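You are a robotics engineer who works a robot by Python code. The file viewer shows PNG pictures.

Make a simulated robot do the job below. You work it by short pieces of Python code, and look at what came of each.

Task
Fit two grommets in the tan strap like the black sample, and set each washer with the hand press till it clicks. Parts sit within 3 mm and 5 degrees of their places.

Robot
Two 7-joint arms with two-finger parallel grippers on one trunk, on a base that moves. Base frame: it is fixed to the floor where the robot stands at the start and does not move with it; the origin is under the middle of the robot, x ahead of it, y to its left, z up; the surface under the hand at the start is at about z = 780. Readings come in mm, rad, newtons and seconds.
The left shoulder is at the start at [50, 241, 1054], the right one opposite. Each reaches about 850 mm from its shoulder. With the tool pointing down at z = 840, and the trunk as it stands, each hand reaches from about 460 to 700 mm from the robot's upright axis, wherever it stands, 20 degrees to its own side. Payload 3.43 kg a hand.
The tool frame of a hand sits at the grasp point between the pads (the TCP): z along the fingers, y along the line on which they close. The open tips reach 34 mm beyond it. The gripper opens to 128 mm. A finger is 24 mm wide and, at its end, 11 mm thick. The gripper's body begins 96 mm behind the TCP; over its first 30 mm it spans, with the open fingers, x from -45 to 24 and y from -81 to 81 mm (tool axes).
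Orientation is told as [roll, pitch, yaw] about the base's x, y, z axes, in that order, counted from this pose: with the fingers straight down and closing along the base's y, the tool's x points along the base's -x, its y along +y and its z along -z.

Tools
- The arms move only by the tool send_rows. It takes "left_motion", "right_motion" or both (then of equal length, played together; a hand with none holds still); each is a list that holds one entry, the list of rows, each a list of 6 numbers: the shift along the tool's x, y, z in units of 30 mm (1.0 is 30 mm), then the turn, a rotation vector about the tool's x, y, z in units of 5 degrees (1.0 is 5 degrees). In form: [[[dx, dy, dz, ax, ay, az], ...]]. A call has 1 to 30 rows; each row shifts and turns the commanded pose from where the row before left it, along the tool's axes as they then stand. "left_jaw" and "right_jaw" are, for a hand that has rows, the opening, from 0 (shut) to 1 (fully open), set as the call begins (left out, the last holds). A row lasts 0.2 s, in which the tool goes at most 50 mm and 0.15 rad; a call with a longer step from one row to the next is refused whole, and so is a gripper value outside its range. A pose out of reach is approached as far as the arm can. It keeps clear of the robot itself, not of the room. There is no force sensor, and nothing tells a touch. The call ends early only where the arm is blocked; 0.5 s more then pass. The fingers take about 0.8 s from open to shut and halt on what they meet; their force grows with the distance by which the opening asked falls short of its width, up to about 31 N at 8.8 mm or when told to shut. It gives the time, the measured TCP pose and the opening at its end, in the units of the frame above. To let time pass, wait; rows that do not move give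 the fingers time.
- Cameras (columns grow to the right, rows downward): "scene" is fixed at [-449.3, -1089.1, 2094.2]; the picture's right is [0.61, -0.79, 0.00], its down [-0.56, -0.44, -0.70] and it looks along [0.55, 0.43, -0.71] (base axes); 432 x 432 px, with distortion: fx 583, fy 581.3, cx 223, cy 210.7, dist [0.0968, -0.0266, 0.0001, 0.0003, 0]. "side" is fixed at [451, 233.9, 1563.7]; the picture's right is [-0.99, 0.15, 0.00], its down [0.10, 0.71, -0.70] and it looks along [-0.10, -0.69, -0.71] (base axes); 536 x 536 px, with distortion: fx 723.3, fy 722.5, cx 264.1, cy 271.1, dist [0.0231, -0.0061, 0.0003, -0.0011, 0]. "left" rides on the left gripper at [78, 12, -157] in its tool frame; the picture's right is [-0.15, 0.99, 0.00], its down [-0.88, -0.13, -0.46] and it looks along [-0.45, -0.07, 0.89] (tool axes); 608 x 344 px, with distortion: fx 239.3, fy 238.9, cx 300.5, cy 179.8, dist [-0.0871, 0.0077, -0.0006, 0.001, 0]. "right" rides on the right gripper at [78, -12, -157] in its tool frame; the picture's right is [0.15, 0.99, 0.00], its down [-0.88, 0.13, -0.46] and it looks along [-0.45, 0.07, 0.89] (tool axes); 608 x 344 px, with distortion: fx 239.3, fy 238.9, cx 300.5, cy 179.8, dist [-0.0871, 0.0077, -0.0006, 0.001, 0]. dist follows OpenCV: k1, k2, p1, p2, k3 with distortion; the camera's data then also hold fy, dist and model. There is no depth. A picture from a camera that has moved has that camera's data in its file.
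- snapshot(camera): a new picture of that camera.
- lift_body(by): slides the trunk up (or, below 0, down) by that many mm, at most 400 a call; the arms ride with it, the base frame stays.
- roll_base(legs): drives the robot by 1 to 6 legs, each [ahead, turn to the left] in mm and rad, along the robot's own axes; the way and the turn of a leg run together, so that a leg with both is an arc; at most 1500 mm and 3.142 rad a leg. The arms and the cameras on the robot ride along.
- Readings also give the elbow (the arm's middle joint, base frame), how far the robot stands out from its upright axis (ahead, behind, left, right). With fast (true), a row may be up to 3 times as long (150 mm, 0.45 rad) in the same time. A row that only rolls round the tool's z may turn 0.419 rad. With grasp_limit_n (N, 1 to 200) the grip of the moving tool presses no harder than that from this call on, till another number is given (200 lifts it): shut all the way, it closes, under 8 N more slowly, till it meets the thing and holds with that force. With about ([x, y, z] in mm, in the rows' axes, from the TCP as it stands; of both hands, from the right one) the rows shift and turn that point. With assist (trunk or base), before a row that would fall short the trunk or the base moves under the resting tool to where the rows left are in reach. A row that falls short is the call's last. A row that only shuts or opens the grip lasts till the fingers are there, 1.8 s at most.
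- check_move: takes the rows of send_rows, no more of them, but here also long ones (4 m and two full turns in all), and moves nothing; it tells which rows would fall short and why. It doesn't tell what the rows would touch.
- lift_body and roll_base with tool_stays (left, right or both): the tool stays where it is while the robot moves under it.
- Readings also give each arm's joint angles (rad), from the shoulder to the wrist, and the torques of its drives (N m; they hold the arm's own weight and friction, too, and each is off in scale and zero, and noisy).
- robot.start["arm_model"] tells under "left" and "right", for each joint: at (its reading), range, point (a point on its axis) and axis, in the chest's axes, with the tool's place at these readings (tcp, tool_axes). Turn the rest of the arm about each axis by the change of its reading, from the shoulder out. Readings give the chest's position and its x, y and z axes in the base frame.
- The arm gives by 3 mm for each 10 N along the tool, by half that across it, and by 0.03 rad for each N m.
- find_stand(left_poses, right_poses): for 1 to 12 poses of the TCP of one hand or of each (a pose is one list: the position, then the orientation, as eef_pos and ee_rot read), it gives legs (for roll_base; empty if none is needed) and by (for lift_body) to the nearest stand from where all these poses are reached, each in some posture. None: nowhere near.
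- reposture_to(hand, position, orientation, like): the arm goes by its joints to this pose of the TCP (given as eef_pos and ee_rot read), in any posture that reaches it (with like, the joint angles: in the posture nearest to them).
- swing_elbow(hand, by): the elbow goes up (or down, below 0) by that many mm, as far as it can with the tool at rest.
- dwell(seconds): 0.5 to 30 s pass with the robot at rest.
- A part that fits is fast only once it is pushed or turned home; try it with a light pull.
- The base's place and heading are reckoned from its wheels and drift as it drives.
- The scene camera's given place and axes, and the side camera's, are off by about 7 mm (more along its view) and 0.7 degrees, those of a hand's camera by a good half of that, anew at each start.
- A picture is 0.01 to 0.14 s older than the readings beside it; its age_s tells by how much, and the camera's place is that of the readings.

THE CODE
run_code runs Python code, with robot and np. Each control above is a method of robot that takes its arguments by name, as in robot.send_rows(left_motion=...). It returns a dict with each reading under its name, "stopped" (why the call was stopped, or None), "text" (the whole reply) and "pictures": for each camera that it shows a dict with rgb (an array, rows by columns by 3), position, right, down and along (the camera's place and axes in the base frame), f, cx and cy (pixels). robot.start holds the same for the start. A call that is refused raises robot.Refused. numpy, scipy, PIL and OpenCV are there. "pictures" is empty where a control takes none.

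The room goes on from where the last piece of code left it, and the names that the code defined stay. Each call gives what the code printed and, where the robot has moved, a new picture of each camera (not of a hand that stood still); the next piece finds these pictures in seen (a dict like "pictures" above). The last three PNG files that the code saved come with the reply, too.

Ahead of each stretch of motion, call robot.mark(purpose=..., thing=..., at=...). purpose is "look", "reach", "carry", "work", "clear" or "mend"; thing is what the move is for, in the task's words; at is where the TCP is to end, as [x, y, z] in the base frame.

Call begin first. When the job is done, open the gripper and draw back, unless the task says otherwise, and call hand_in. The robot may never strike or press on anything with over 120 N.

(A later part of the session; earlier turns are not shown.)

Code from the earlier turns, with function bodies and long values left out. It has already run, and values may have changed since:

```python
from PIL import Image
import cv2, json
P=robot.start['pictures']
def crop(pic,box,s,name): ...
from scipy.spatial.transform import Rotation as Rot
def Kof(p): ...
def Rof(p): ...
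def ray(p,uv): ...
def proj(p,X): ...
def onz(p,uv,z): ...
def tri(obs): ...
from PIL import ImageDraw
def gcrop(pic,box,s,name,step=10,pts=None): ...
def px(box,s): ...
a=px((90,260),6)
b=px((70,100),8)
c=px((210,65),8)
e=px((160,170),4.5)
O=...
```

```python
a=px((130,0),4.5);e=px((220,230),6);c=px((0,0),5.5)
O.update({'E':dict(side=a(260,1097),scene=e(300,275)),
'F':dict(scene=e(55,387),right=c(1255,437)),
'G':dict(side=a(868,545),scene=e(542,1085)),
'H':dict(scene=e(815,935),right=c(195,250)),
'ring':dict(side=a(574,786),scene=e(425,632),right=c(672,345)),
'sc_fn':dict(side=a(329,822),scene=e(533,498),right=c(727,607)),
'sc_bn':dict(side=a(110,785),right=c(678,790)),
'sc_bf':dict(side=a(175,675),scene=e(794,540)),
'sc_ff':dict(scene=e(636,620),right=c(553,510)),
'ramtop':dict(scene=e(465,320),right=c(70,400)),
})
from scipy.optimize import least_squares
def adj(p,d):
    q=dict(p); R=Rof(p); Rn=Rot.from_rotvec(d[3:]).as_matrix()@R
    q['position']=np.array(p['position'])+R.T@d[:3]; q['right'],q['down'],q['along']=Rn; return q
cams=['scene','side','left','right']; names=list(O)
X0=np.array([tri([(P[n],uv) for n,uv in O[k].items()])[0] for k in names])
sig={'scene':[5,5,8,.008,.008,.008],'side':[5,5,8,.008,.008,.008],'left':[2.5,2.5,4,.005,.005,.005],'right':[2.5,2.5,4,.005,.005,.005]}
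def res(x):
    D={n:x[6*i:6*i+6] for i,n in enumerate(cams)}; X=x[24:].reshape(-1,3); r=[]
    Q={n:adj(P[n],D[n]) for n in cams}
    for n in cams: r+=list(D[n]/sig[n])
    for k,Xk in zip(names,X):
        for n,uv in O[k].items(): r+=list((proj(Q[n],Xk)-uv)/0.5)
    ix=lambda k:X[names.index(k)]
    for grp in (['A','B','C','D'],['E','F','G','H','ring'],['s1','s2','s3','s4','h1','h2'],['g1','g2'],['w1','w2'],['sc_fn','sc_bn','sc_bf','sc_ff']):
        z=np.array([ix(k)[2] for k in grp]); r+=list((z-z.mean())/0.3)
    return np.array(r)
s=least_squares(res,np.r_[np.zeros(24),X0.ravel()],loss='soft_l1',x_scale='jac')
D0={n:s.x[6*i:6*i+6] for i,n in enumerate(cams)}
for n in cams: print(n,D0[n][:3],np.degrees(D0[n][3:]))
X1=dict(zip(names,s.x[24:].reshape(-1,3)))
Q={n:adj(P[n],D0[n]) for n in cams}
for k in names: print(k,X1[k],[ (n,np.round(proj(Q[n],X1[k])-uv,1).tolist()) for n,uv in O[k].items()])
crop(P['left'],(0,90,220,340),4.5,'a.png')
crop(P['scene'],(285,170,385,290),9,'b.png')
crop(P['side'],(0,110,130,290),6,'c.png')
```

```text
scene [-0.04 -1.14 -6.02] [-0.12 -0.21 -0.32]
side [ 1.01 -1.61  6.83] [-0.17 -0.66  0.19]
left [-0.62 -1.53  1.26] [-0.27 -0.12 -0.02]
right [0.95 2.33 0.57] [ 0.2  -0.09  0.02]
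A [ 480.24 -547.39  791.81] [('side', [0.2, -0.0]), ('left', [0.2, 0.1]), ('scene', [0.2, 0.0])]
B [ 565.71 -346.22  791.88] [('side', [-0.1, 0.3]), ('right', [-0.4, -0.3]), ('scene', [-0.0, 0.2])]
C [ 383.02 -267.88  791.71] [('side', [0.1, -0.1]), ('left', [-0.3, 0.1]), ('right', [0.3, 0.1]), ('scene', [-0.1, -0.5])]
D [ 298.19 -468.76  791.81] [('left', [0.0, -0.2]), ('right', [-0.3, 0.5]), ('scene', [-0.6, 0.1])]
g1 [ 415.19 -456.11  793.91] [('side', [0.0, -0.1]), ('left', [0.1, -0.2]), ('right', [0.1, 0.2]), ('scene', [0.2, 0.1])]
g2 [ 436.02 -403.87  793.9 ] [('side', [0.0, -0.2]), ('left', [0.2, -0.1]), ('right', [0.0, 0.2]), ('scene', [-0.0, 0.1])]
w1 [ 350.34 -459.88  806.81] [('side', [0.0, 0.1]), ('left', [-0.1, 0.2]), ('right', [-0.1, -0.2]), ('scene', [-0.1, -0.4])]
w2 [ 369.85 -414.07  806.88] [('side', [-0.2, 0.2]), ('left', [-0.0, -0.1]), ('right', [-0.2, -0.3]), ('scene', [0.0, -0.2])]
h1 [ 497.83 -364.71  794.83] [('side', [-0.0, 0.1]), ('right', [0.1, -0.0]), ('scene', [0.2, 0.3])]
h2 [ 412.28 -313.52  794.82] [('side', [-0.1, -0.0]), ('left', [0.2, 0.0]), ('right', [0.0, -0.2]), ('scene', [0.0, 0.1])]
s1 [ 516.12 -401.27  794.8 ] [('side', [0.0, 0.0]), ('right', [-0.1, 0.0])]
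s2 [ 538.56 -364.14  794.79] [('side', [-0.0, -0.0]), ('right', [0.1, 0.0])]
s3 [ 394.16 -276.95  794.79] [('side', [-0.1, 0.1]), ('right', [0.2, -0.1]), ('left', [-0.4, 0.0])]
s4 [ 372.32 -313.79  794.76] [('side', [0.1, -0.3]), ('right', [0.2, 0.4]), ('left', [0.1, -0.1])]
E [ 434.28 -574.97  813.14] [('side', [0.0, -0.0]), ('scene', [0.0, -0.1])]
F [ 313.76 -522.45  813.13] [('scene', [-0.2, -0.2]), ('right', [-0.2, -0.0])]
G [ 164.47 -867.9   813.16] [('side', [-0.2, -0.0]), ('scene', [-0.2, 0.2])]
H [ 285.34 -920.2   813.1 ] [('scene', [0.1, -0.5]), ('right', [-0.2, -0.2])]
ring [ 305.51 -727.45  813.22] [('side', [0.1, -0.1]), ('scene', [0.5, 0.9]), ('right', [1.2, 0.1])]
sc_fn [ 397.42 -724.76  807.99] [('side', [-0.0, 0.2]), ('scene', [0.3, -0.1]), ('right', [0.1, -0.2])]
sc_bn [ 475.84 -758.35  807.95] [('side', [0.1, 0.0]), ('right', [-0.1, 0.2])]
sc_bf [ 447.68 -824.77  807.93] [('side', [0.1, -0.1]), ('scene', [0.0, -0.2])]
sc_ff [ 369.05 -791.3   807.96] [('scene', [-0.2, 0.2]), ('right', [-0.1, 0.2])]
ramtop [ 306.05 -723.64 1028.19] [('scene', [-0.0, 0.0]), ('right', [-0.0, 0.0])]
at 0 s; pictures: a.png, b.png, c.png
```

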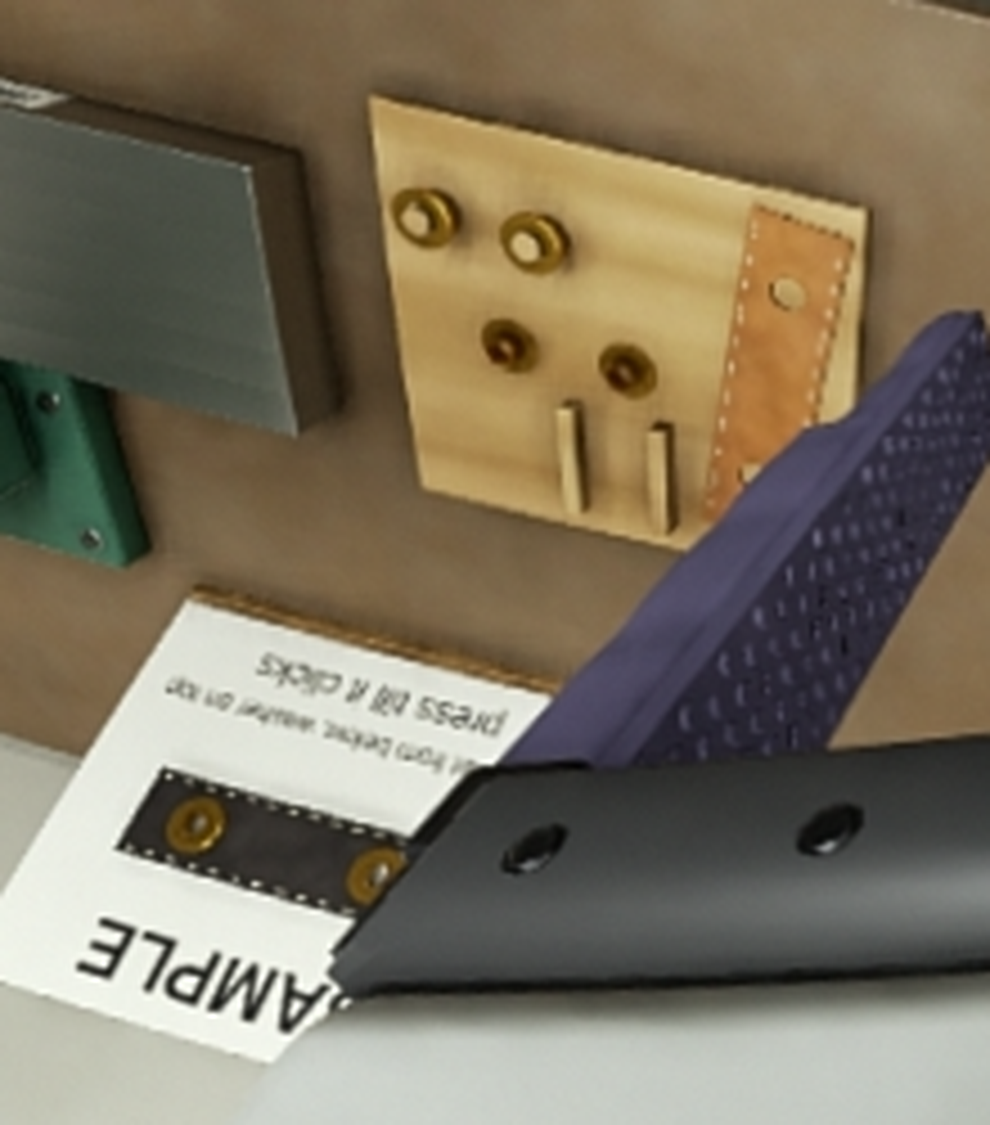

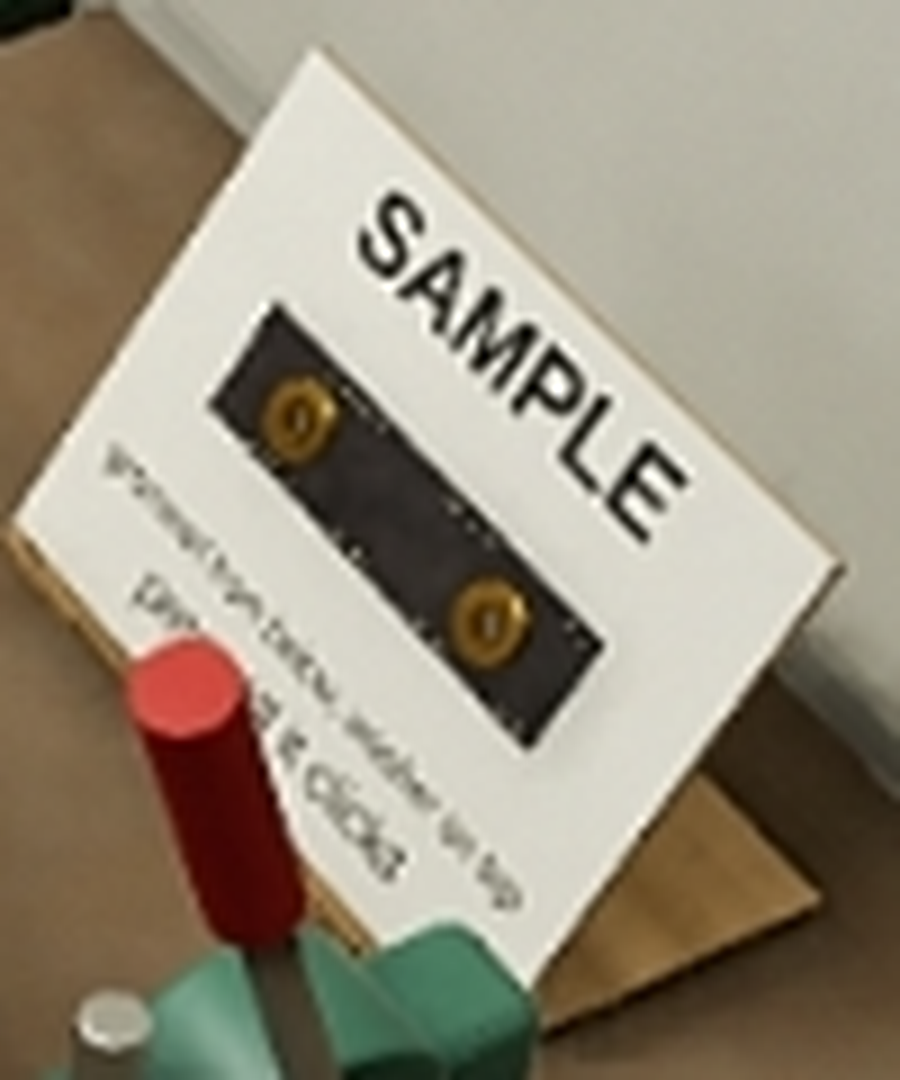

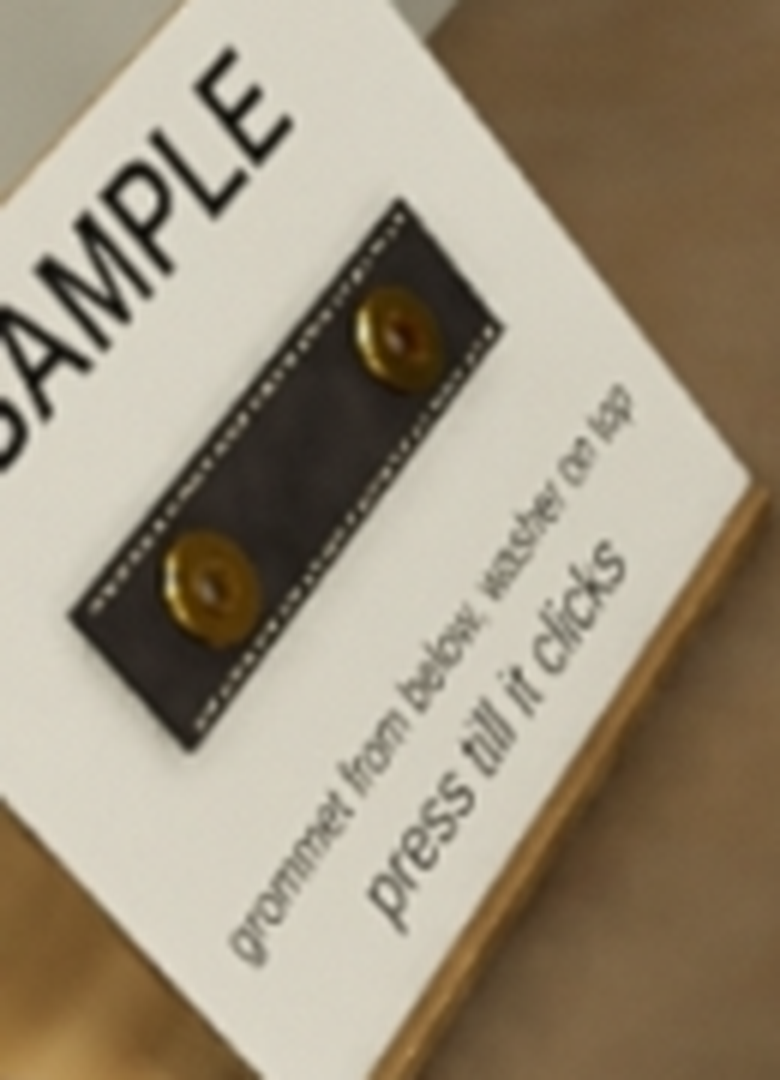

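```python
HD=np.radians(-23.4)
U=np.array([np.cos(HD),np.sin(HD),0]);V=np.array([-np.sin(HD),np.cos(HD),0]);Z=np.array([0,0,1.])
ORG=np.array([305.8,-724.5,0])
def W(u,v,z): return ORG+u*U+v*V+z*Z
def S(X): X=np.array(X,float)-ORG; return np.stack([X@U,X@V,X@Z],-1)
for k in names: print(k,S(X1[k]))
R0=np.diag([-1.,1,-1])
def Rrpy(r): return Rot.from_euler('xyz',r).as_matrix()@R0
def rpy(R): return Rot.from_matrix(R@R0).as_euler('xyz')
def Ryaw(deg,tilt=0): return Rrpy([0,0,np.radians(deg)])@Rot.from_rotvec([0,np.radians(tilt),0]).as_matrix()
def pose(r,h='right'): return np.array(r[h+'_eef_pos'],float),Rrpy(r[h+'_ee_rot'])
cmd=[*pose(robot.start)]
def torows(poses,start=None):
    p,R=start or cmd; rows=[]
    for q,Rq in poses:
        rows.append([float(x) for x in np.r_[R.T@(q-p)/30,np.degrees(Rot.from_matrix(R.T@Rq).as_rotvec())/5]]); p,R=q,Rq
    return rows
def path(wps,vmax=40,wmax=0.135,start=None,blend=25,ease=(True,True),nmin=2):
    p,R=start or cmd; pts=[np.array(p,float)]+[np.array(w[0],float) for w in wps]; Rs=[R]+[w[1] for w in wps]
    dense=[];
    for i in range(len(wps)):
        rv=Rot.from_matrix(Rs[i].T@Rs[i+1]).as_rotvec(); vm=wps[i][2] if len(wps[i])>2 else vmax
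        T=max(np.linalg.norm(pts[i+1]-pts[i])/vm,np.linalg.norm(rv)/wmax,1e-3); n=max(2,int(T*40))
        for t in np.arange(n)/n: dense.append((pts[i]+t*(pts[i+1]-pts[i]),Rs[i]@Rot.from_rotvec(t*rv).as_matrix(),T/n))
    dense.append((pts[-1],Rs[-1],0))
    tt=np.r_[0,np.cumsum([d[2] for d in dense])[:-1]]; T=tt[-1]
    PP=np.array([d[0] for d in dense]); QQ=Rot.from_matrix(np.array([d[1] for d in dense])).as_quat()
    for i in range(1,len(QQ)):
        if QQ[i]@QQ[i-1]<0: QQ[i]*=-1
    w=blend/12.5   # smoothing window in rows
    n=max(nmin,int(np.ceil(T+w))); out=[]
    for k in range(1,n+1):
        tc=k/n*(T+w); ts=np.clip(np.linspace(tc-w,tc,21),0,T)
        q=np.array([np.interp(ts,tt,PP[:,j]).mean() for j in range(3)]); qq=np.array([np.interp(ts,tt,QQ[:,j]).mean() for j in range(4)])
        out.append((q,Rot.from_quat(qq).as_matrix()))
    return out
LOG=[]
def show(r):
    p,R=pose(r); print('t',r['clock'],'stopped',r['stopped'],'S',S(p),'err(S)',S(p)-S(cmd[0]),'roterr',np.degrees(Rot.from_matrix(R@cmd[1].T).as_rotvec()),'grip',r['right_grip_width'],'chestz',r['chest position'][2]); print('  q',r['right_joint angles'],'tau',r['right_joint torques'])
def send(poses,jaw=None,**kw):
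    global last
    for i in range(0,len(poses),30):
        ps=poses[i:i+30]; a=dict(right_motion=[torows(ps)],**kw)
        if jaw is not None: a['right_jaw']=float(jaw)/128
        r=robot.send_rows(**a); cmd[0],cmd[1]=ps[-1]; last=r; LOG.append((r,[cmd[0].copy(),cmd[1].copy()])); show(r)
        if r['stopped']: print(r['text']); break
    return r
def chk(wps,start=None):
    return robot.check_move(right_motion=[torows(wps,start)])['text']
YW=-113.4
print(chk([(W(-6,290,900),Ryaw(YW)),(W(-6,290,830),Ryaw(YW)),(W(0,60,900),Ryaw(YW)),(W(0,60,848),Ryaw(YW)),(W(0,160,848),Ryaw(YW)),(W(-16,413,900),Ryaw(-31)),(W(-16,413,826),Ryaw(-31))]))
print(Ryaw(YW,30))
```

```text
A [ 89.75 231.82 791.81]
B [ 88.3  450.39 791.88]
C [-110.48  449.73  791.71]
D [-108.55  231.68  791.81]
g1 [ -6.2  289.76 793.91]
g2 [ -7.83 345.98 793.9 ]
w1 [-64.21 260.54 806.81]
w2 [-64.5  310.34 806.88]
h1 [ 33.35 406.46 794.83]
h2 [-65.5  419.47 794.82]
s1 [ 64.66 380.17 794.8 ]
s2 [ 70.5  423.16 794.79]
s3 [-96.65 445.83 794.79]
s4 [-102.06  403.35  794.76]
E [ 58.53 188.26 813.14]
F [-72.94 188.59 813.13]
G [ -72.75 -187.73  813.16]
H [  58.94 -187.73  813.1 ]
ring [  0.91  -2.82 813.22]
sc_fn [ 84.19  36.15 807.99]
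sc_bn [169.5   36.47 807.95]
sc_bf [170.03 -35.68 807.93]
sc_ff [ 84.57 -36.19 807.96]
ramtop [  -0.11    0.88 1028.19]
every row is in reach
[[ 0.34  0.92  0.2 ]
 [ 0.79 -0.4   0.46]
 [ 0.5   0.   -0.87]]
at 0 s; pictures: scene, side
```

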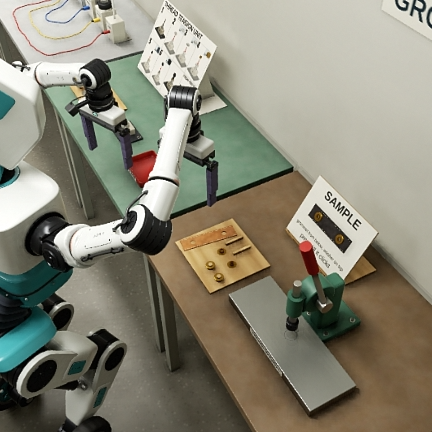

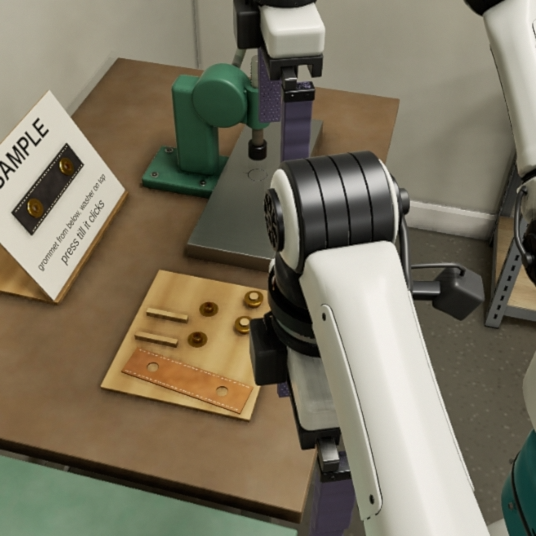

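```python
YW=-98.4
HA=np.radians(YW+90); Bv=np.array([np.cos(HA),np.sin(HA),0]); Av=np.array([-np.sin(HA),np.cos(HA),0])
VIEWS={'start':(P['right'],robot.start)}
def keep(name,r=None):
    r=r or last
    if 'right' not in r['pictures']: r=robot.snapshot(camera='right')
    VIEWS[name]=(r['pictures']['right'],r); return r['pictures']['right']
g1=X1['g1'].copy()
robot.mark(purpose='reach',thing='first grommet',at=[float(g1[0]),float(g1[1]),830.])
r=send(path([(np.array([g1[0]-8,g1[1]+8,945]),Ryaw(YW))],blend=20),jaw=30)
print(r['text']); print(r['pictures'].keys())
p=keep('a1'); crop(p,(0,0,608,344),2.2,'a.png')
for k,(p,r) in VIEWS.items():
    t,R=pose(r); print(k,R.T@(p['position']-t),(Rof(p)@R).round(4).tolist())
```

```text
t 3.5 stopped None S [-14.83 293.12 948.3 ] err(S) [ 1.89 -0.81  3.3 ] roterr [-0.03  0.18  0.02] grip 30.3 chestz 1053.6
  q [-0.26, 2.162, 0.202, 1.691, -1.012, 1.417, -1.208] tau [7.82, 8.87, 4.84, -2.87, -0.02, -0.05, 0.02]
clock: 3.5
left_eef_pos: [367.6, -61.0, 1063.5]
left_ee_rot: [-0.001, 0.0, 0.002]
left_grip_width: 128.0
left_joint angles: [2.005, -0.019, -1.281, 1.344, -1.185, 1.918, -1.644]
left_joint torques: [11.28, 1.55, 5.17, -1.46, -0.14, 0.13, 0.07]
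left_elbow: [329.4, 216.0, 1189.9]
right_eef_pos: [408.6, -449.6, 948.3]
right_ee_rot: [-0.003, -0.001, -1.717]
right_grip_width: 30.3
right_joint angles: [-0.26, 2.162, 0.202, 1.691, -1.012, 1.417, -1.208]
right_joint torques: [7.82, 8.87, 4.84, -2.87, -0.02, -0.05, 0.02]
right_elbow: [114.4, -497.9, 1220.9]
right joints allow a turn about the tool's z of: [4.363, -1.92]
trunk travel left (down, up): [-225.0, 176.0]
robot x, y, heading: [-0.5, 2.4, -0.001]
stands out: [477.0, 280.0, 295.0, 564.0]
chest position: [0.4, 0.4, 1053.6]
chest axes: [[1.0, 0.0, 0.0], [0.0, 1.0, 0.0], [0.0, 0.0, 1.0]]
dict_keys([])
start [  78.69  -13.38 -158.45] [[0.1449, 0.9893, 0.0003], [-0.8796, 0.129, -0.458], [-0.4532, 0.0661, 0.889]]
Traceback (most recent call last):
  File "code6", line 15, in <module>
    t,R=pose(r); print(k,R.T@(p['position']-t),(Rof(p)@R).round(4).tolist())
        ~~~~^^^
  File "code5", line 12, in pose
    def pose(r,h='right'): return np.array(r[h+'_eef_pos'],float),Rrpy(r[h+'_ee_rot'])
                                           ~^^^^^^^^^^^^^^
KeyError: 'right_eef_pos'
at 3 s; pictures: scene, right, side, a.png
```

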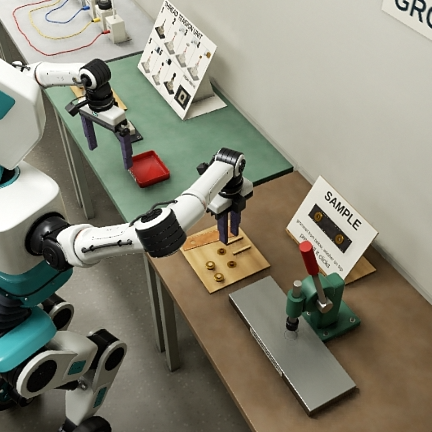

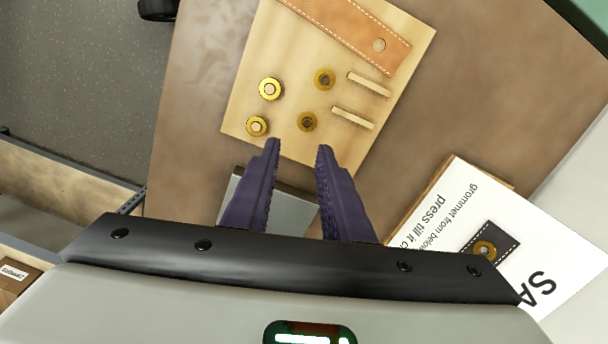

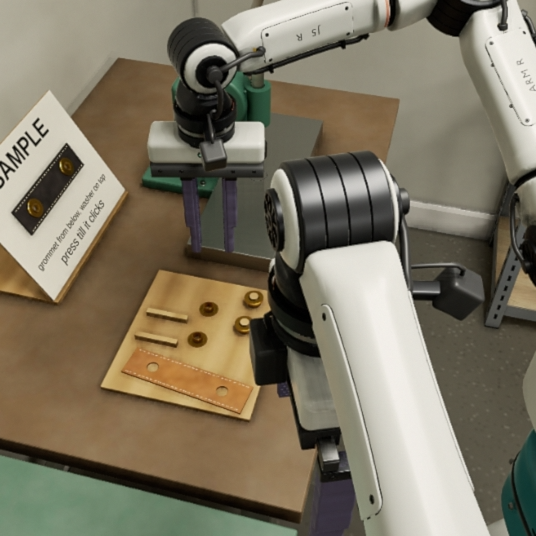

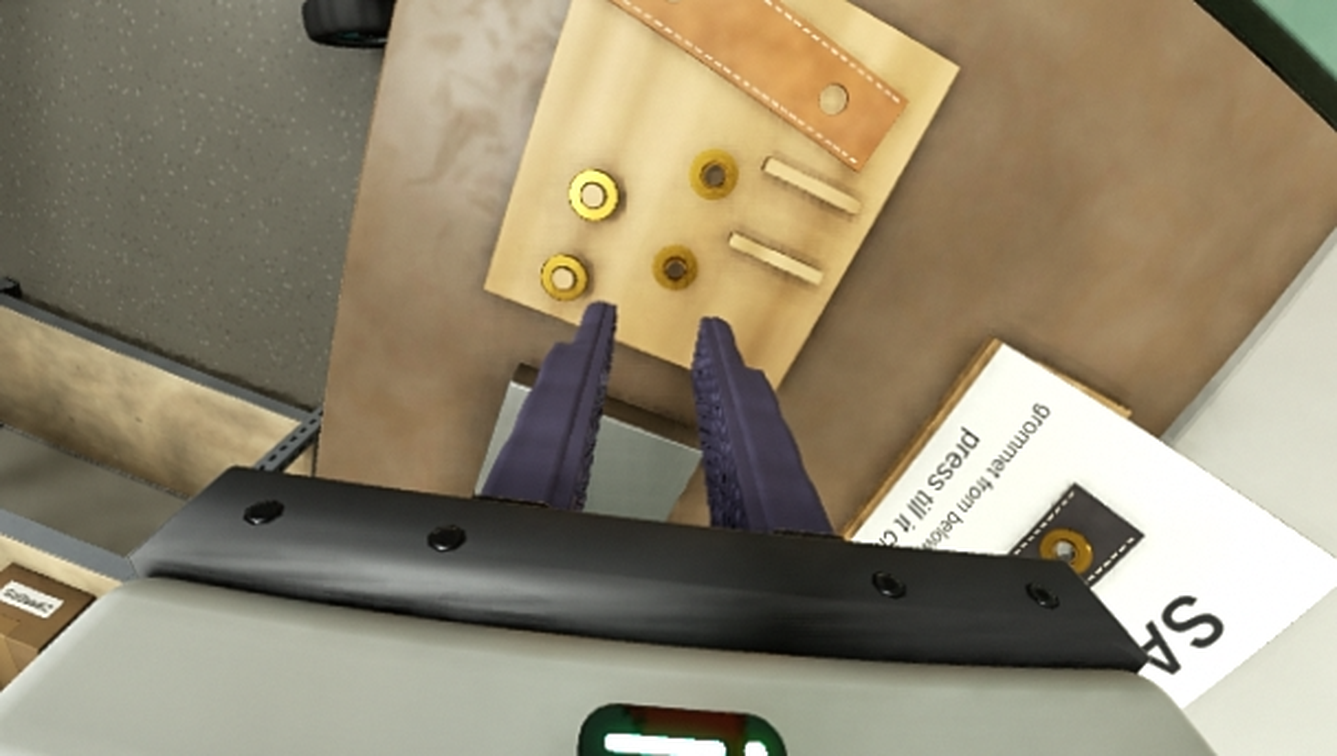

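```python
def keep(name):
    r=robot.snapshot(camera='right'); VIEWS[name]=(r['pictures']['right'],last); return r['pictures']['right']
VIEWS['a1']=(VIEWS['a1'][0],last)
print(robot.snapshot(camera='right')['text'])
for k,(p,r) in VIEWS.items():
    t,R=pose(r); print(k,R.T@(p['position']-t),(Rof(p)@R).round(4).tolist())
p=VIEWS['a1'][0]; print(seen['right']['position'],p['position'])
def avgshot(cam='right',n=6):
    ps=[robot.snapshot(camera=cam)['pictures'][cam] for i in range(n)]
    q=dict(ps[-1]); q['rgb']=np.clip(np.mean([x['rgb'].astype(float) for x in ps],0)+.5,0,255).astype(np.uint8); 
    print('noise',np.std(ps[0]['rgb'].astype(float)-ps[1]['rgb']), [x['position'] for x in ps[:2]])
    return q
p=avgshot(); VIEWS['a1']=(p,last)
gcrop(p,(210,0,445,185),5.5,'a.png')
gcrop(p,(235,60,345,170),10,'b.png')
gcrop(p,(455,215,525,280),12,'c.png')
```

```text
taken
start [  78.69  -13.38 -158.45] [[0.1449, 0.9893, 0.0003], [-0.8796, 0.129, -0.458], [-0.4532, 0.0661, 0.889]]
a1 [  76.78  -12.71 -156.24] [[0.1447, 0.9895, -0.002], [-0.8807, 0.128, -0.456], [-0.4509, 0.0678, 0.89]]
[ 407.7 -371.7 1104.5] [ 407.7 -371.7 1104.5]
noise 1.1917077741551192 [array([ 407.7, -371.7, 1104.5]), array([ 407.7, -371.7, 1104.5])]
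at 3 s; pictures: a.png, b.png, c.png
```

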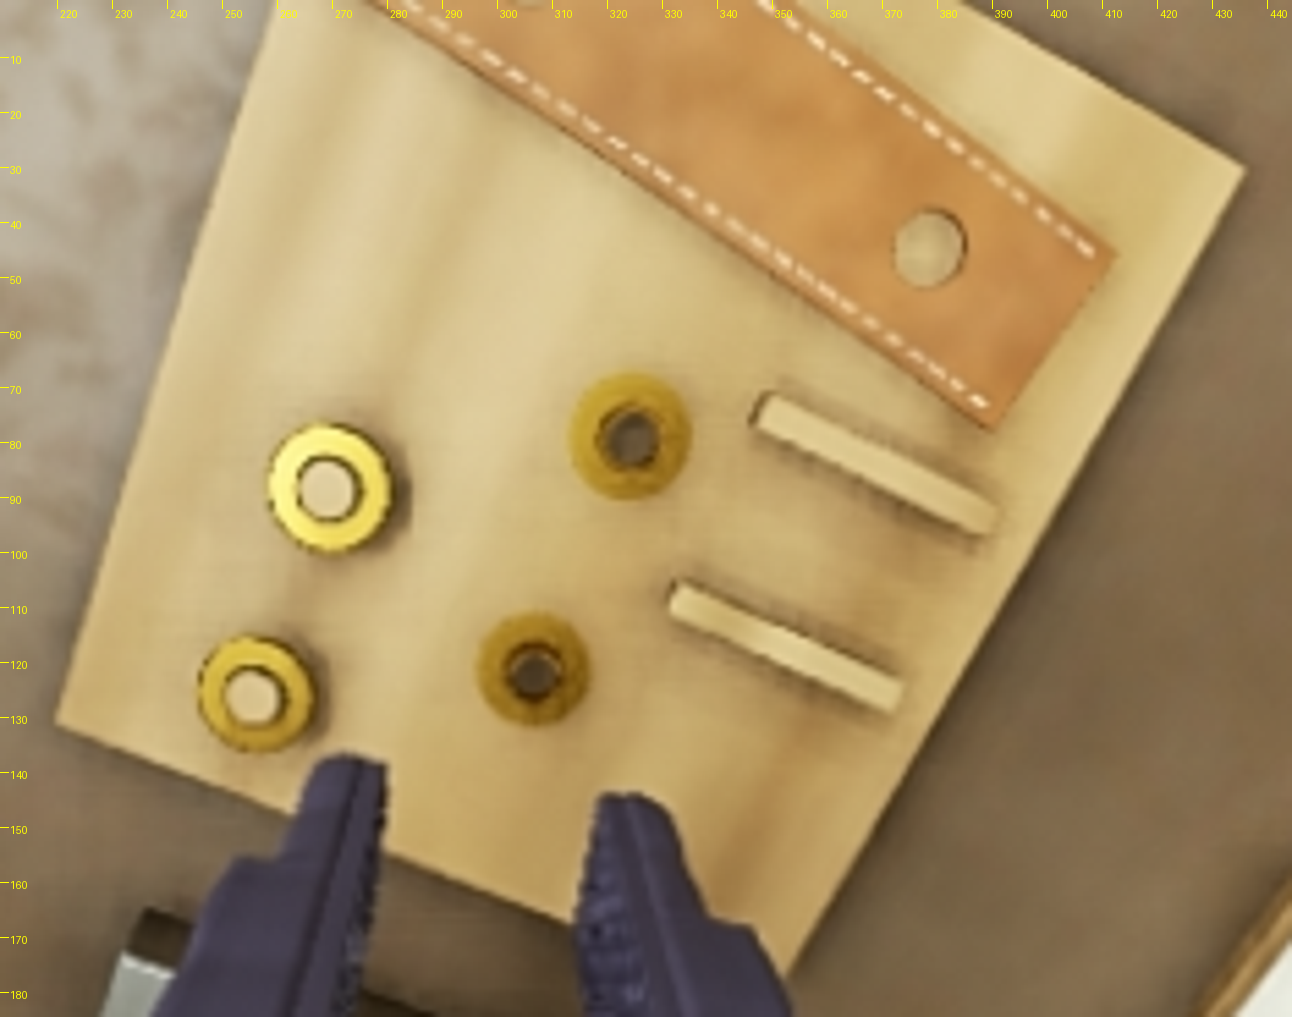

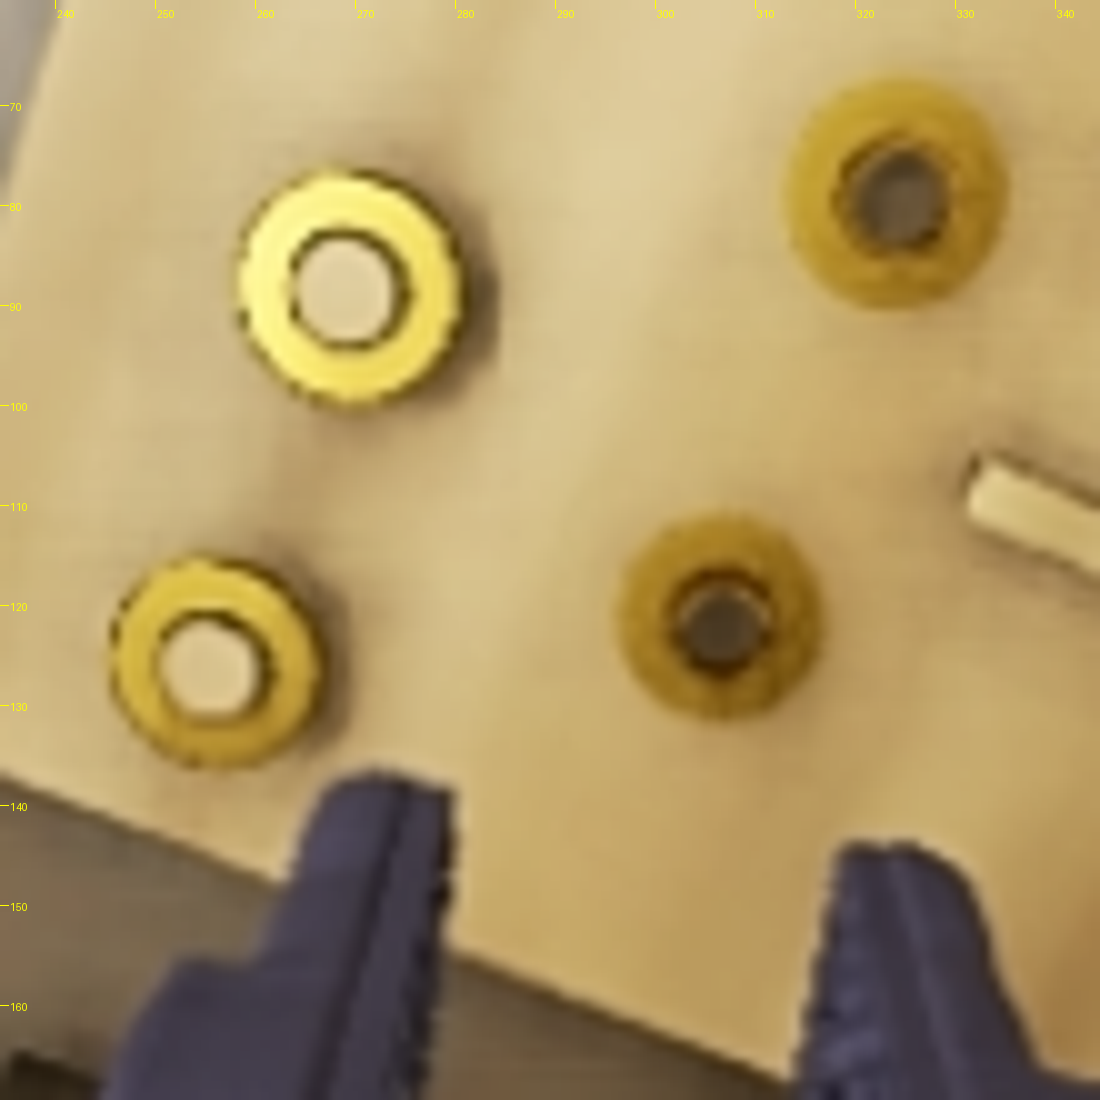

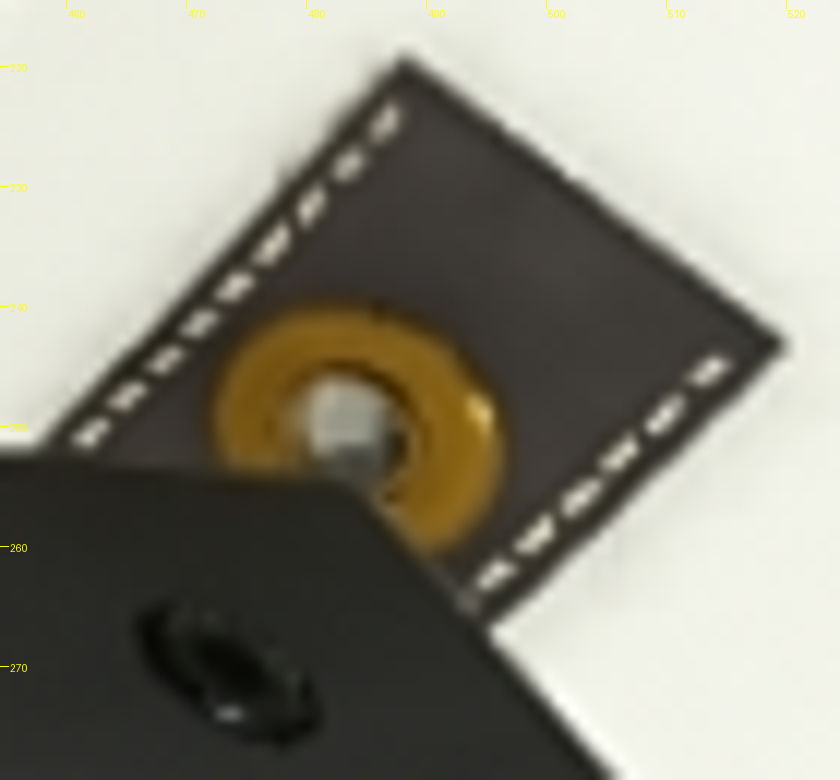

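```python
from scipy.ndimage import map_coordinates, gaussian_filter1d
def sample(p,X):
    sh=X.shape[:-1]; uv=np.atleast_2d(proj(p,X.reshape(-1,3)))
    return np.stack([map_coordinates(p['rgb'][...,c].astype(float),[uv[:,1],uv[:,0]],order=3,mode='constant') for c in range(3)],-1).reshape(*sh,3)
def fitcircle(p,c0,r0,win=2.5,angs=(0,360),fixr=False,it=3):
    c=np.array(c0,float);r=r0
    for i in range(it):
        th=np.radians(np.linspace(*angs,72,endpoint=False)); rr=np.linspace(r-win,r+win,61)
        d=np.cos(th)[:,None]*Bv+np.sin(th)[:,None]*Av
        I=sample(p,c+d[:,None,:]*rr[None,:,None]); g=np.linalg.norm(np.gradient(gaussian_filter1d(I,2,axis=1),axis=1),axis=2)
        k=g.argmax(1); ok=(k>1)&(k<59); pts=(c+d*rr[k][:,None])[ok]; w=np.sqrt(np.minimum(g.max(1)[ok]/np.median(g.max(1)),1))
        f=lambda x:w*(np.linalg.norm(pts[:,:2]-x[:2],axis=1)-(r0 if fixr else x[2]))
        s=least_squares(f,[c[0],c[1],r],loss='cauchy',f_scale=0.25); c[:2]=s.x[:2]; r=r0 if fixr else s.x[2]; win=max(1.5,win*0.8)
    return c,r,float(np.median(np.abs(s.fun)))
def circ(c,r,n=40):
    th=np.linspace(0,2*np.pi,n,endpoint=False); return np.array(c)+r*(np.cos(th)[:,None]*Bv+np.sin(th)[:,None]*Av)
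def L(X): X=np.array(X,float)-ORG; return np.stack([X@Bv,X@Av,X@Z],-1)
def WL(b,a,z): return ORG+b*Bv+a*Av+z*Z
# observations per view
OBS={}
for k,o in O.items():
    for n,uv in o.items(): OBS[({'right':'start'}.get(n,n),k)]=np.array(uv)
a=px((210,0),5.5);b=px((235,60),10)
for k,uv in dict(B=a(1247,168),D=a(55,722),s1=a(992,432),s2=a(1118,255),h1=a(930,248),F=a(122,953),g1=b(720,616),g2=b(896,193),w1=b(211,667),w2=b(345,292)).items(): OBS[('a1',k)]=np.array(uv)
OBS.pop(('start','ring'));OBS.pop(('scene','ring'))
OBS[('scene','ring')]=np.array(O['ring']['scene'])
GROUPS=[['A','B','C','D'],['E','F','G','H','ring'],['s1','s2','s3','s4','h1','h2'],['g1','g2'],['w1','w2'],['sc_fn','sc_bn','sc_bf','sc_ff']]
XB={k:v.copy() for k,v in X1.items()}; DM={n:D0[n].copy() for n in cams}; DV={}
TOOLOBS=[]  # (view, tool point, uv)
def bundle(sp=0.4,sr=0.0007,verbose=True):
    global XB,DM,DV
    vs=[v for v in VIEWS if any(o[0]==v for o in OBS)]; ks=list(XB)
    byv={}
    for (v,k),uv in OBS.items(): byv.setdefault(v,[]).append((ks.index(k),uv))
    def unpack(x):
        D={n:x[6*i:6*i+6] for i,n in enumerate(cams)}; dv={v:x[24+6*i:30+6*i] for i,v in enumerate(vs)}; return D,dv,x[24+6*len(vs):].reshape(-1,3)
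    def res(x,parts=False):
        D,dv,X=unpack(x); r=[];out={}
        for n in cams: r+=list(D[n]/sig[n])
        for v in vs: r+=list(dv[v]/([sp]*3+[sr]*3))
        for v,l in byv.items():
            q=adj(P[v],D[v]) if v in('scene','side','left') else adj(VIEWS[v][0],D['right']+dv[v])
            e=np.atleast_2d(proj(q,X[[i for i,_ in l]]))-np.array([uv for _,uv in l]); r+=list(e.ravel()/0.3); out[v]={ks[i]:np.round(ee,1).tolist() for (i,_),ee in zip(l,e)}
        if TOOLOBS:
            q=adj(CAMT,D['right'])
            for Xt,uv,sg in TOOLOBS: e=proj(q,Xt)-uv; r+=list(e/sg); out.setdefault('tool',[]).append(e.round(1).tolist())
        for grp in GROUPS:
            z=np.array([X[ks.index(k)][2] for k in grp]); r+=list((z-z.mean())/0.2)
        return out if parts else np.array(r)
    x0=np.r_[np.concatenate([DM[n] for n in cams]),np.concatenate([DV.get(v,np.zeros(6)) for v in vs]),np.array([XB[k] for k in ks]).ravel()]
    s=least_squares(res,x0,loss='soft_l1',x_scale='jac',max_nfev=40); DM,DV,X=unpack(s.x); XB=dict(zip(ks,X))
    C=np.linalg.pinv(s.jac.T@s.jac); sd=np.sqrt(np.diag(C))
    print('mount',DM['right'][:3],np.degrees(DM['right'][3:]),'sd',sd[18:21],np.degrees(sd[21:24]))
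    for v in vs: print(' dv',v,DV[v][:3],np.degrees(DV[v][3:]))
    if verbose:
        for v,o in res(s.x,True).items(): print(v,o)
    for k,sk in zip(ks,sd[24+6*len(vs):].reshape(-1,3)): print(k,L(XB[k]),sk)
def cam(v): return adj(P[v],DM[v]) if v in('scene','side','left') else adj(VIEWS[v][0],DM['right']+DV.get(v,0))
bundle()
q=cam('a1')
for k,r0,dz in [('g1',14,0),('g2',14,0),('w1',14,-3),('w2',14,-3),('h1',8,0)]:
    c,r,e=fitcircle(q,XB[k]+dz*Z,r0); print(k,L(c),r,e)
CAMT=dict(P['right']); Rm=np.mean([Rof(p)@pose(r)[1] for p,r in VIEWS.values()],0); Rm=Rot.from_matrix(Rm).as_matrix()
CAMT.update(position=np.array([78.,-12,-157]),right=Rm[0],down=Rm[1],along=Rm[2])
tp=[[x,y,34] for x in(12,-12) for y in(-15.15,15.15,-26,26)]
gcrop(q,(235,110,355,200),10,'a.png',pts=proj(adj(CAMT,DM['right']),tp))
print(proj(CAMT,tp))
```

```text
mount [3.06 5.56 3.29] [ 0.21 -0.16  0.11] sd [1.23 2.23 3.08] [0.19 0.17 0.17]
 dv start [ 0.05  0.01 -0.03] [-0.    0.   -0.01]
 dv a1 [-0.    0.05  0.06] [ 0.   -0.    0.01]
side {'A': [0.2, -0.0], 'B': [-0.1, 0.5], 'C': [0.1, -0.1], 'g1': [0.1, -0.1], 'g2': [0.1, -0.2], 'w1': [0.0, 0.2], 'w2': [-0.1, 0.2], 'h1': [-0.0, 0.1], 'h2': [-0.0, -0.0], 's1': [-0.1, -0.0], 's2': [-0.1, -0.2], 's3': [-0.1, 0.1], 's4': [0.1, -0.3], 'E': [0.0, 0.0], 'G': [-0.1, -0.2], 'ring': [-0.0, 0.5], 'sc_fn': [-0.0, 0.1], 'sc_bn': [0.1, -0.0], 'sc_bf': [0.1, -0.1]}
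left {'A': [0.1, 0.2], 'C': [-0.2, 0.2], 'D': [-0.1, -0.2], 'g1': [0.0, -0.2], 'g2': [0.2, -0.1], 'w1': [-0.1, 0.3], 'w2': [0.0, -0.1], 'h2': [0.2, 0.1], 's3': [-0.3, 0.1], 's4': [0.1, -0.1]}
scene {'A': [0.1, -0.0], 'B': [-0.1, 0.2], 'C': [-0.1, -0.5], 'D': [-0.6, 0.2], 'g1': [0.2, 0.1], 'g2': [-0.0, 0.1], 'w1': [-0.1, -0.5], 'w2': [0.1, -0.2], 'h1': [0.2, 0.3], 'h2': [0.1, 0.1], 'E': [0.0, -0.0], 'F': [-0.3, -0.1], 'G': [-0.2, 0.0], 'H': [0.1, -0.5], 'sc_fn': [0.4, -0.0], 'sc_bf': [-0.0, -0.2], 'sc_ff': [-0.1, 0.3], 'ramtop': [0.0, -0.0], 'ring': [0.1, 0.4]}
start {'B': [-0.4, -0.3], 'C': [0.2, 0.1], 'D': [-0.3, 0.5], 'g1': [0.2, 0.2], 'g2': [0.0, 0.2], 'w1': [0.1, -0.1], 'w2': [-0.2, -0.3], 'h1': [0.1, -0.0], 'h2': [-0.0, -0.2], 's1': [-0.2, 0.1], 's2': [-0.1, 0.0], 's3': [0.2, -0.1], 's4': [0.1, 0.4], 'F': [0.1, -0.1], 'H': [-0.0, -0.2], 'sc_fn': [0.2, -0.2], 'sc_bn': [-0.0, 0.1], 'sc_ff': [-0.0, 0.2], 'ramtop': [0.0, -0.0]}
a1 {'B': [0.0, 0.1], 'D': [0.1, -0.1], 's1': [-0.1, -0.1], 's2': [-0.1, -0.2], 'h1': [-0.0, -0.0], 'F': [0.1, 0.2], 'g1': [0.0, -0.0], 'g2': [0.0, 0.0], 'w1': [-0.0, 0.2], 'w2': [-0.0, 0.0]}
A [149.98 204.94 791.49] [1.06 1.16 4.23]
B [204.63 416.04 791.58] [1.27 1.21 4.23]
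C [ 12.64 466.35 791.4 ] [0.82 1.08 4.23]
D [-41.5 255.5 791.5] [0.72 0.78 4.22]
g1 [ 72.2  285.34 793.58] [0.73 0.79 4.23]
g2 [ 85.05 339.96 793.58] [0.77 0.82 4.23]
w1 [  8.76 272.36 806.58] [0.62 0.74 4.1 ]
w2 [ 21.23 320.22 806.65] [0.64 0.74 4.1 ]
h1 [140.36 387.67 794.57] [0.98 1.   4.21]
h2 [ 48.27 425.63 794.56] [0.79 0.97 4.21]
s1 [164.   354.17 794.54] [1.06 1.   4.22]
s2 [180.68 393.99 794.51] [1.15 1.11 4.22]
s3 [ 24.96 459.   794.53] [0.81 1.08 4.21]
s4 [  8.88 419.41 794.49] [0.76 0.97 4.21]
E [108.68 170.7  812.43] [0.96 1.16 4.15]
F [-18.44 205.09 812.41] [0.7  0.8  4.15]
G [-114.55 -157.88  812.4 ] [1.62 2.15 4.16]
H [  12.42 -192.26  812.39] [1.74 2.34 4.16]
ring [  4.25   2.97 812.51] [1.2  1.71 4.16]
sc_fn [ 94.43  17.24 807.19] [1.19 1.53 4.29]
sc_bn [176.86  -4.42 807.14] [1.42 1.74 4.3 ]
sc_bf [158.85 -73.9  807.12] [1.56 1.91 4.3 ]
sc_ff [ 76.14 -52.73 807.17] [1.43 1.79 4.3 ]
ramtop [   3.73    5.29 1027.86] [1.09 1.58 3.8 ]
g1 [ 72.3  284.81 793.58] 13.558706566430946 0.11243338967704553
g2 [ 85.04 339.57 793.58] 13.573018194374978 0.1092668479681703
w1 [  8.4  271.23 803.58] 13.454674332075651 0.1693951469274289
w2 [ 21.47 320.24 803.65] 12.667602888921444 0.11425565373358992
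h1 [140.13 387.21 794.57] 7.000108348935109 0.10986969415487646
[[285.14 144.43]
 [320.82 149.37]
 [272.23 142.67]
 [333.41 151.14]
 [281.96 170.18]
 [315.9  174.64]
 [269.68 168.57]
 [327.88 176.22]]
at 3 s; pictures: a.png
```

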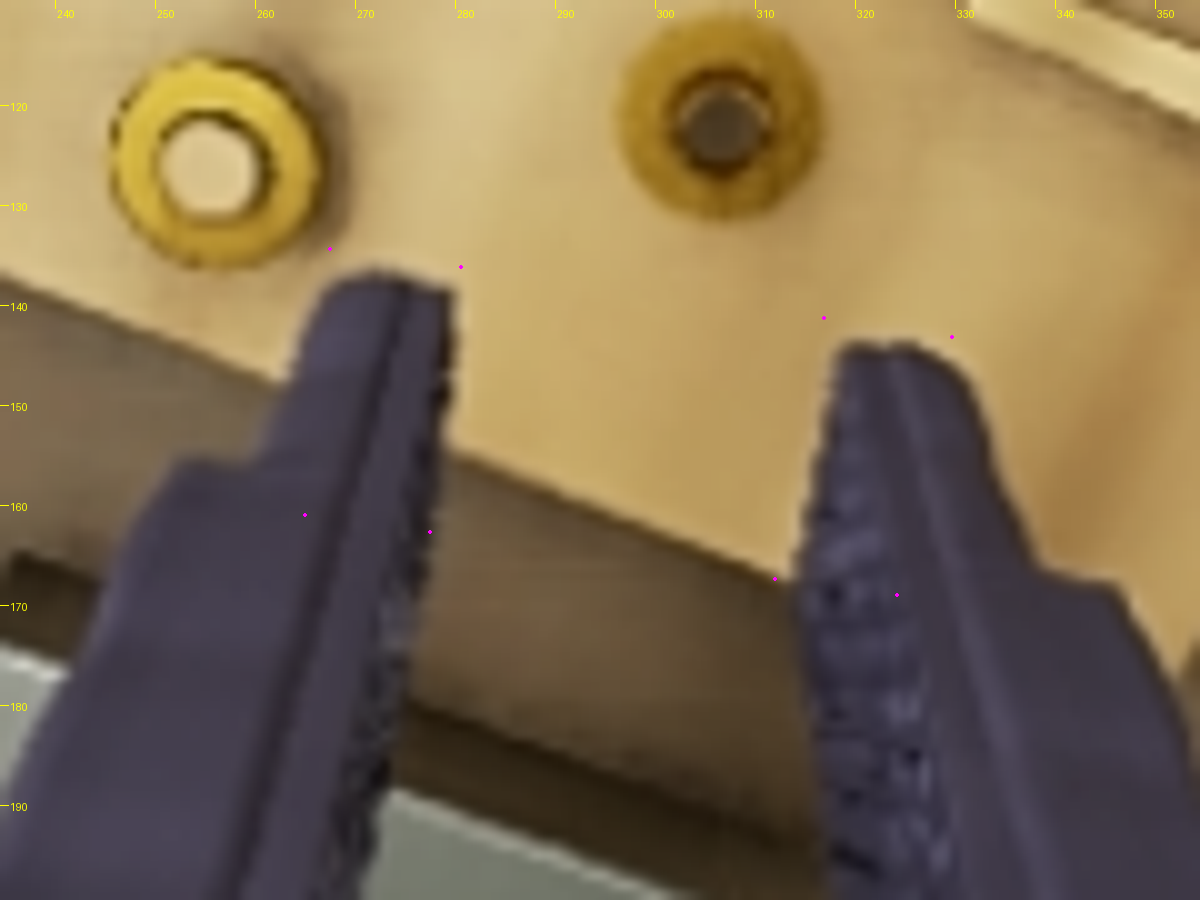

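```python
def multi(items,name):
    ims=[]
    for pic,box,s,pts in items:
        gcrop(pic,box,s,'/tmp/t.png',step=5,pts=pts); ims.append(Image.open('/tmp/t.png').copy())
    im=Image.new('RGB',(sum(i.width for i in ims),max(i.height for i in ims))); x=0
    for i in ims: im.paste(i,(x,0)); x+=i.width
    im.save(name)
multi([(P['right'],(195,120,235,170),15,None),(P['right'],(362,140,402,190),15,None)],'a.png')
multi([(VIEWS['a1'][0],(255,128,295,178),15,None),(VIEWS['a1'][0],(305,135,345,185),15,None)],'b.png')
qs=cam('side'); t,R=pose(last); sv=dict(seen['side']); sv=adj(sv,DM['side'])
tp=np.array([[x,y,34] for x in(12,-12) for y in(-15.15,15.15,-26,26)]+[[24,81,-96],[24,-81,-96]])
gcrop(sv,(140,110,275,270),7,'c.png',pts=proj(sv,t+tp@R.T))
```

```text
at 3 s; pictures: t.png, b.png, c.png
```

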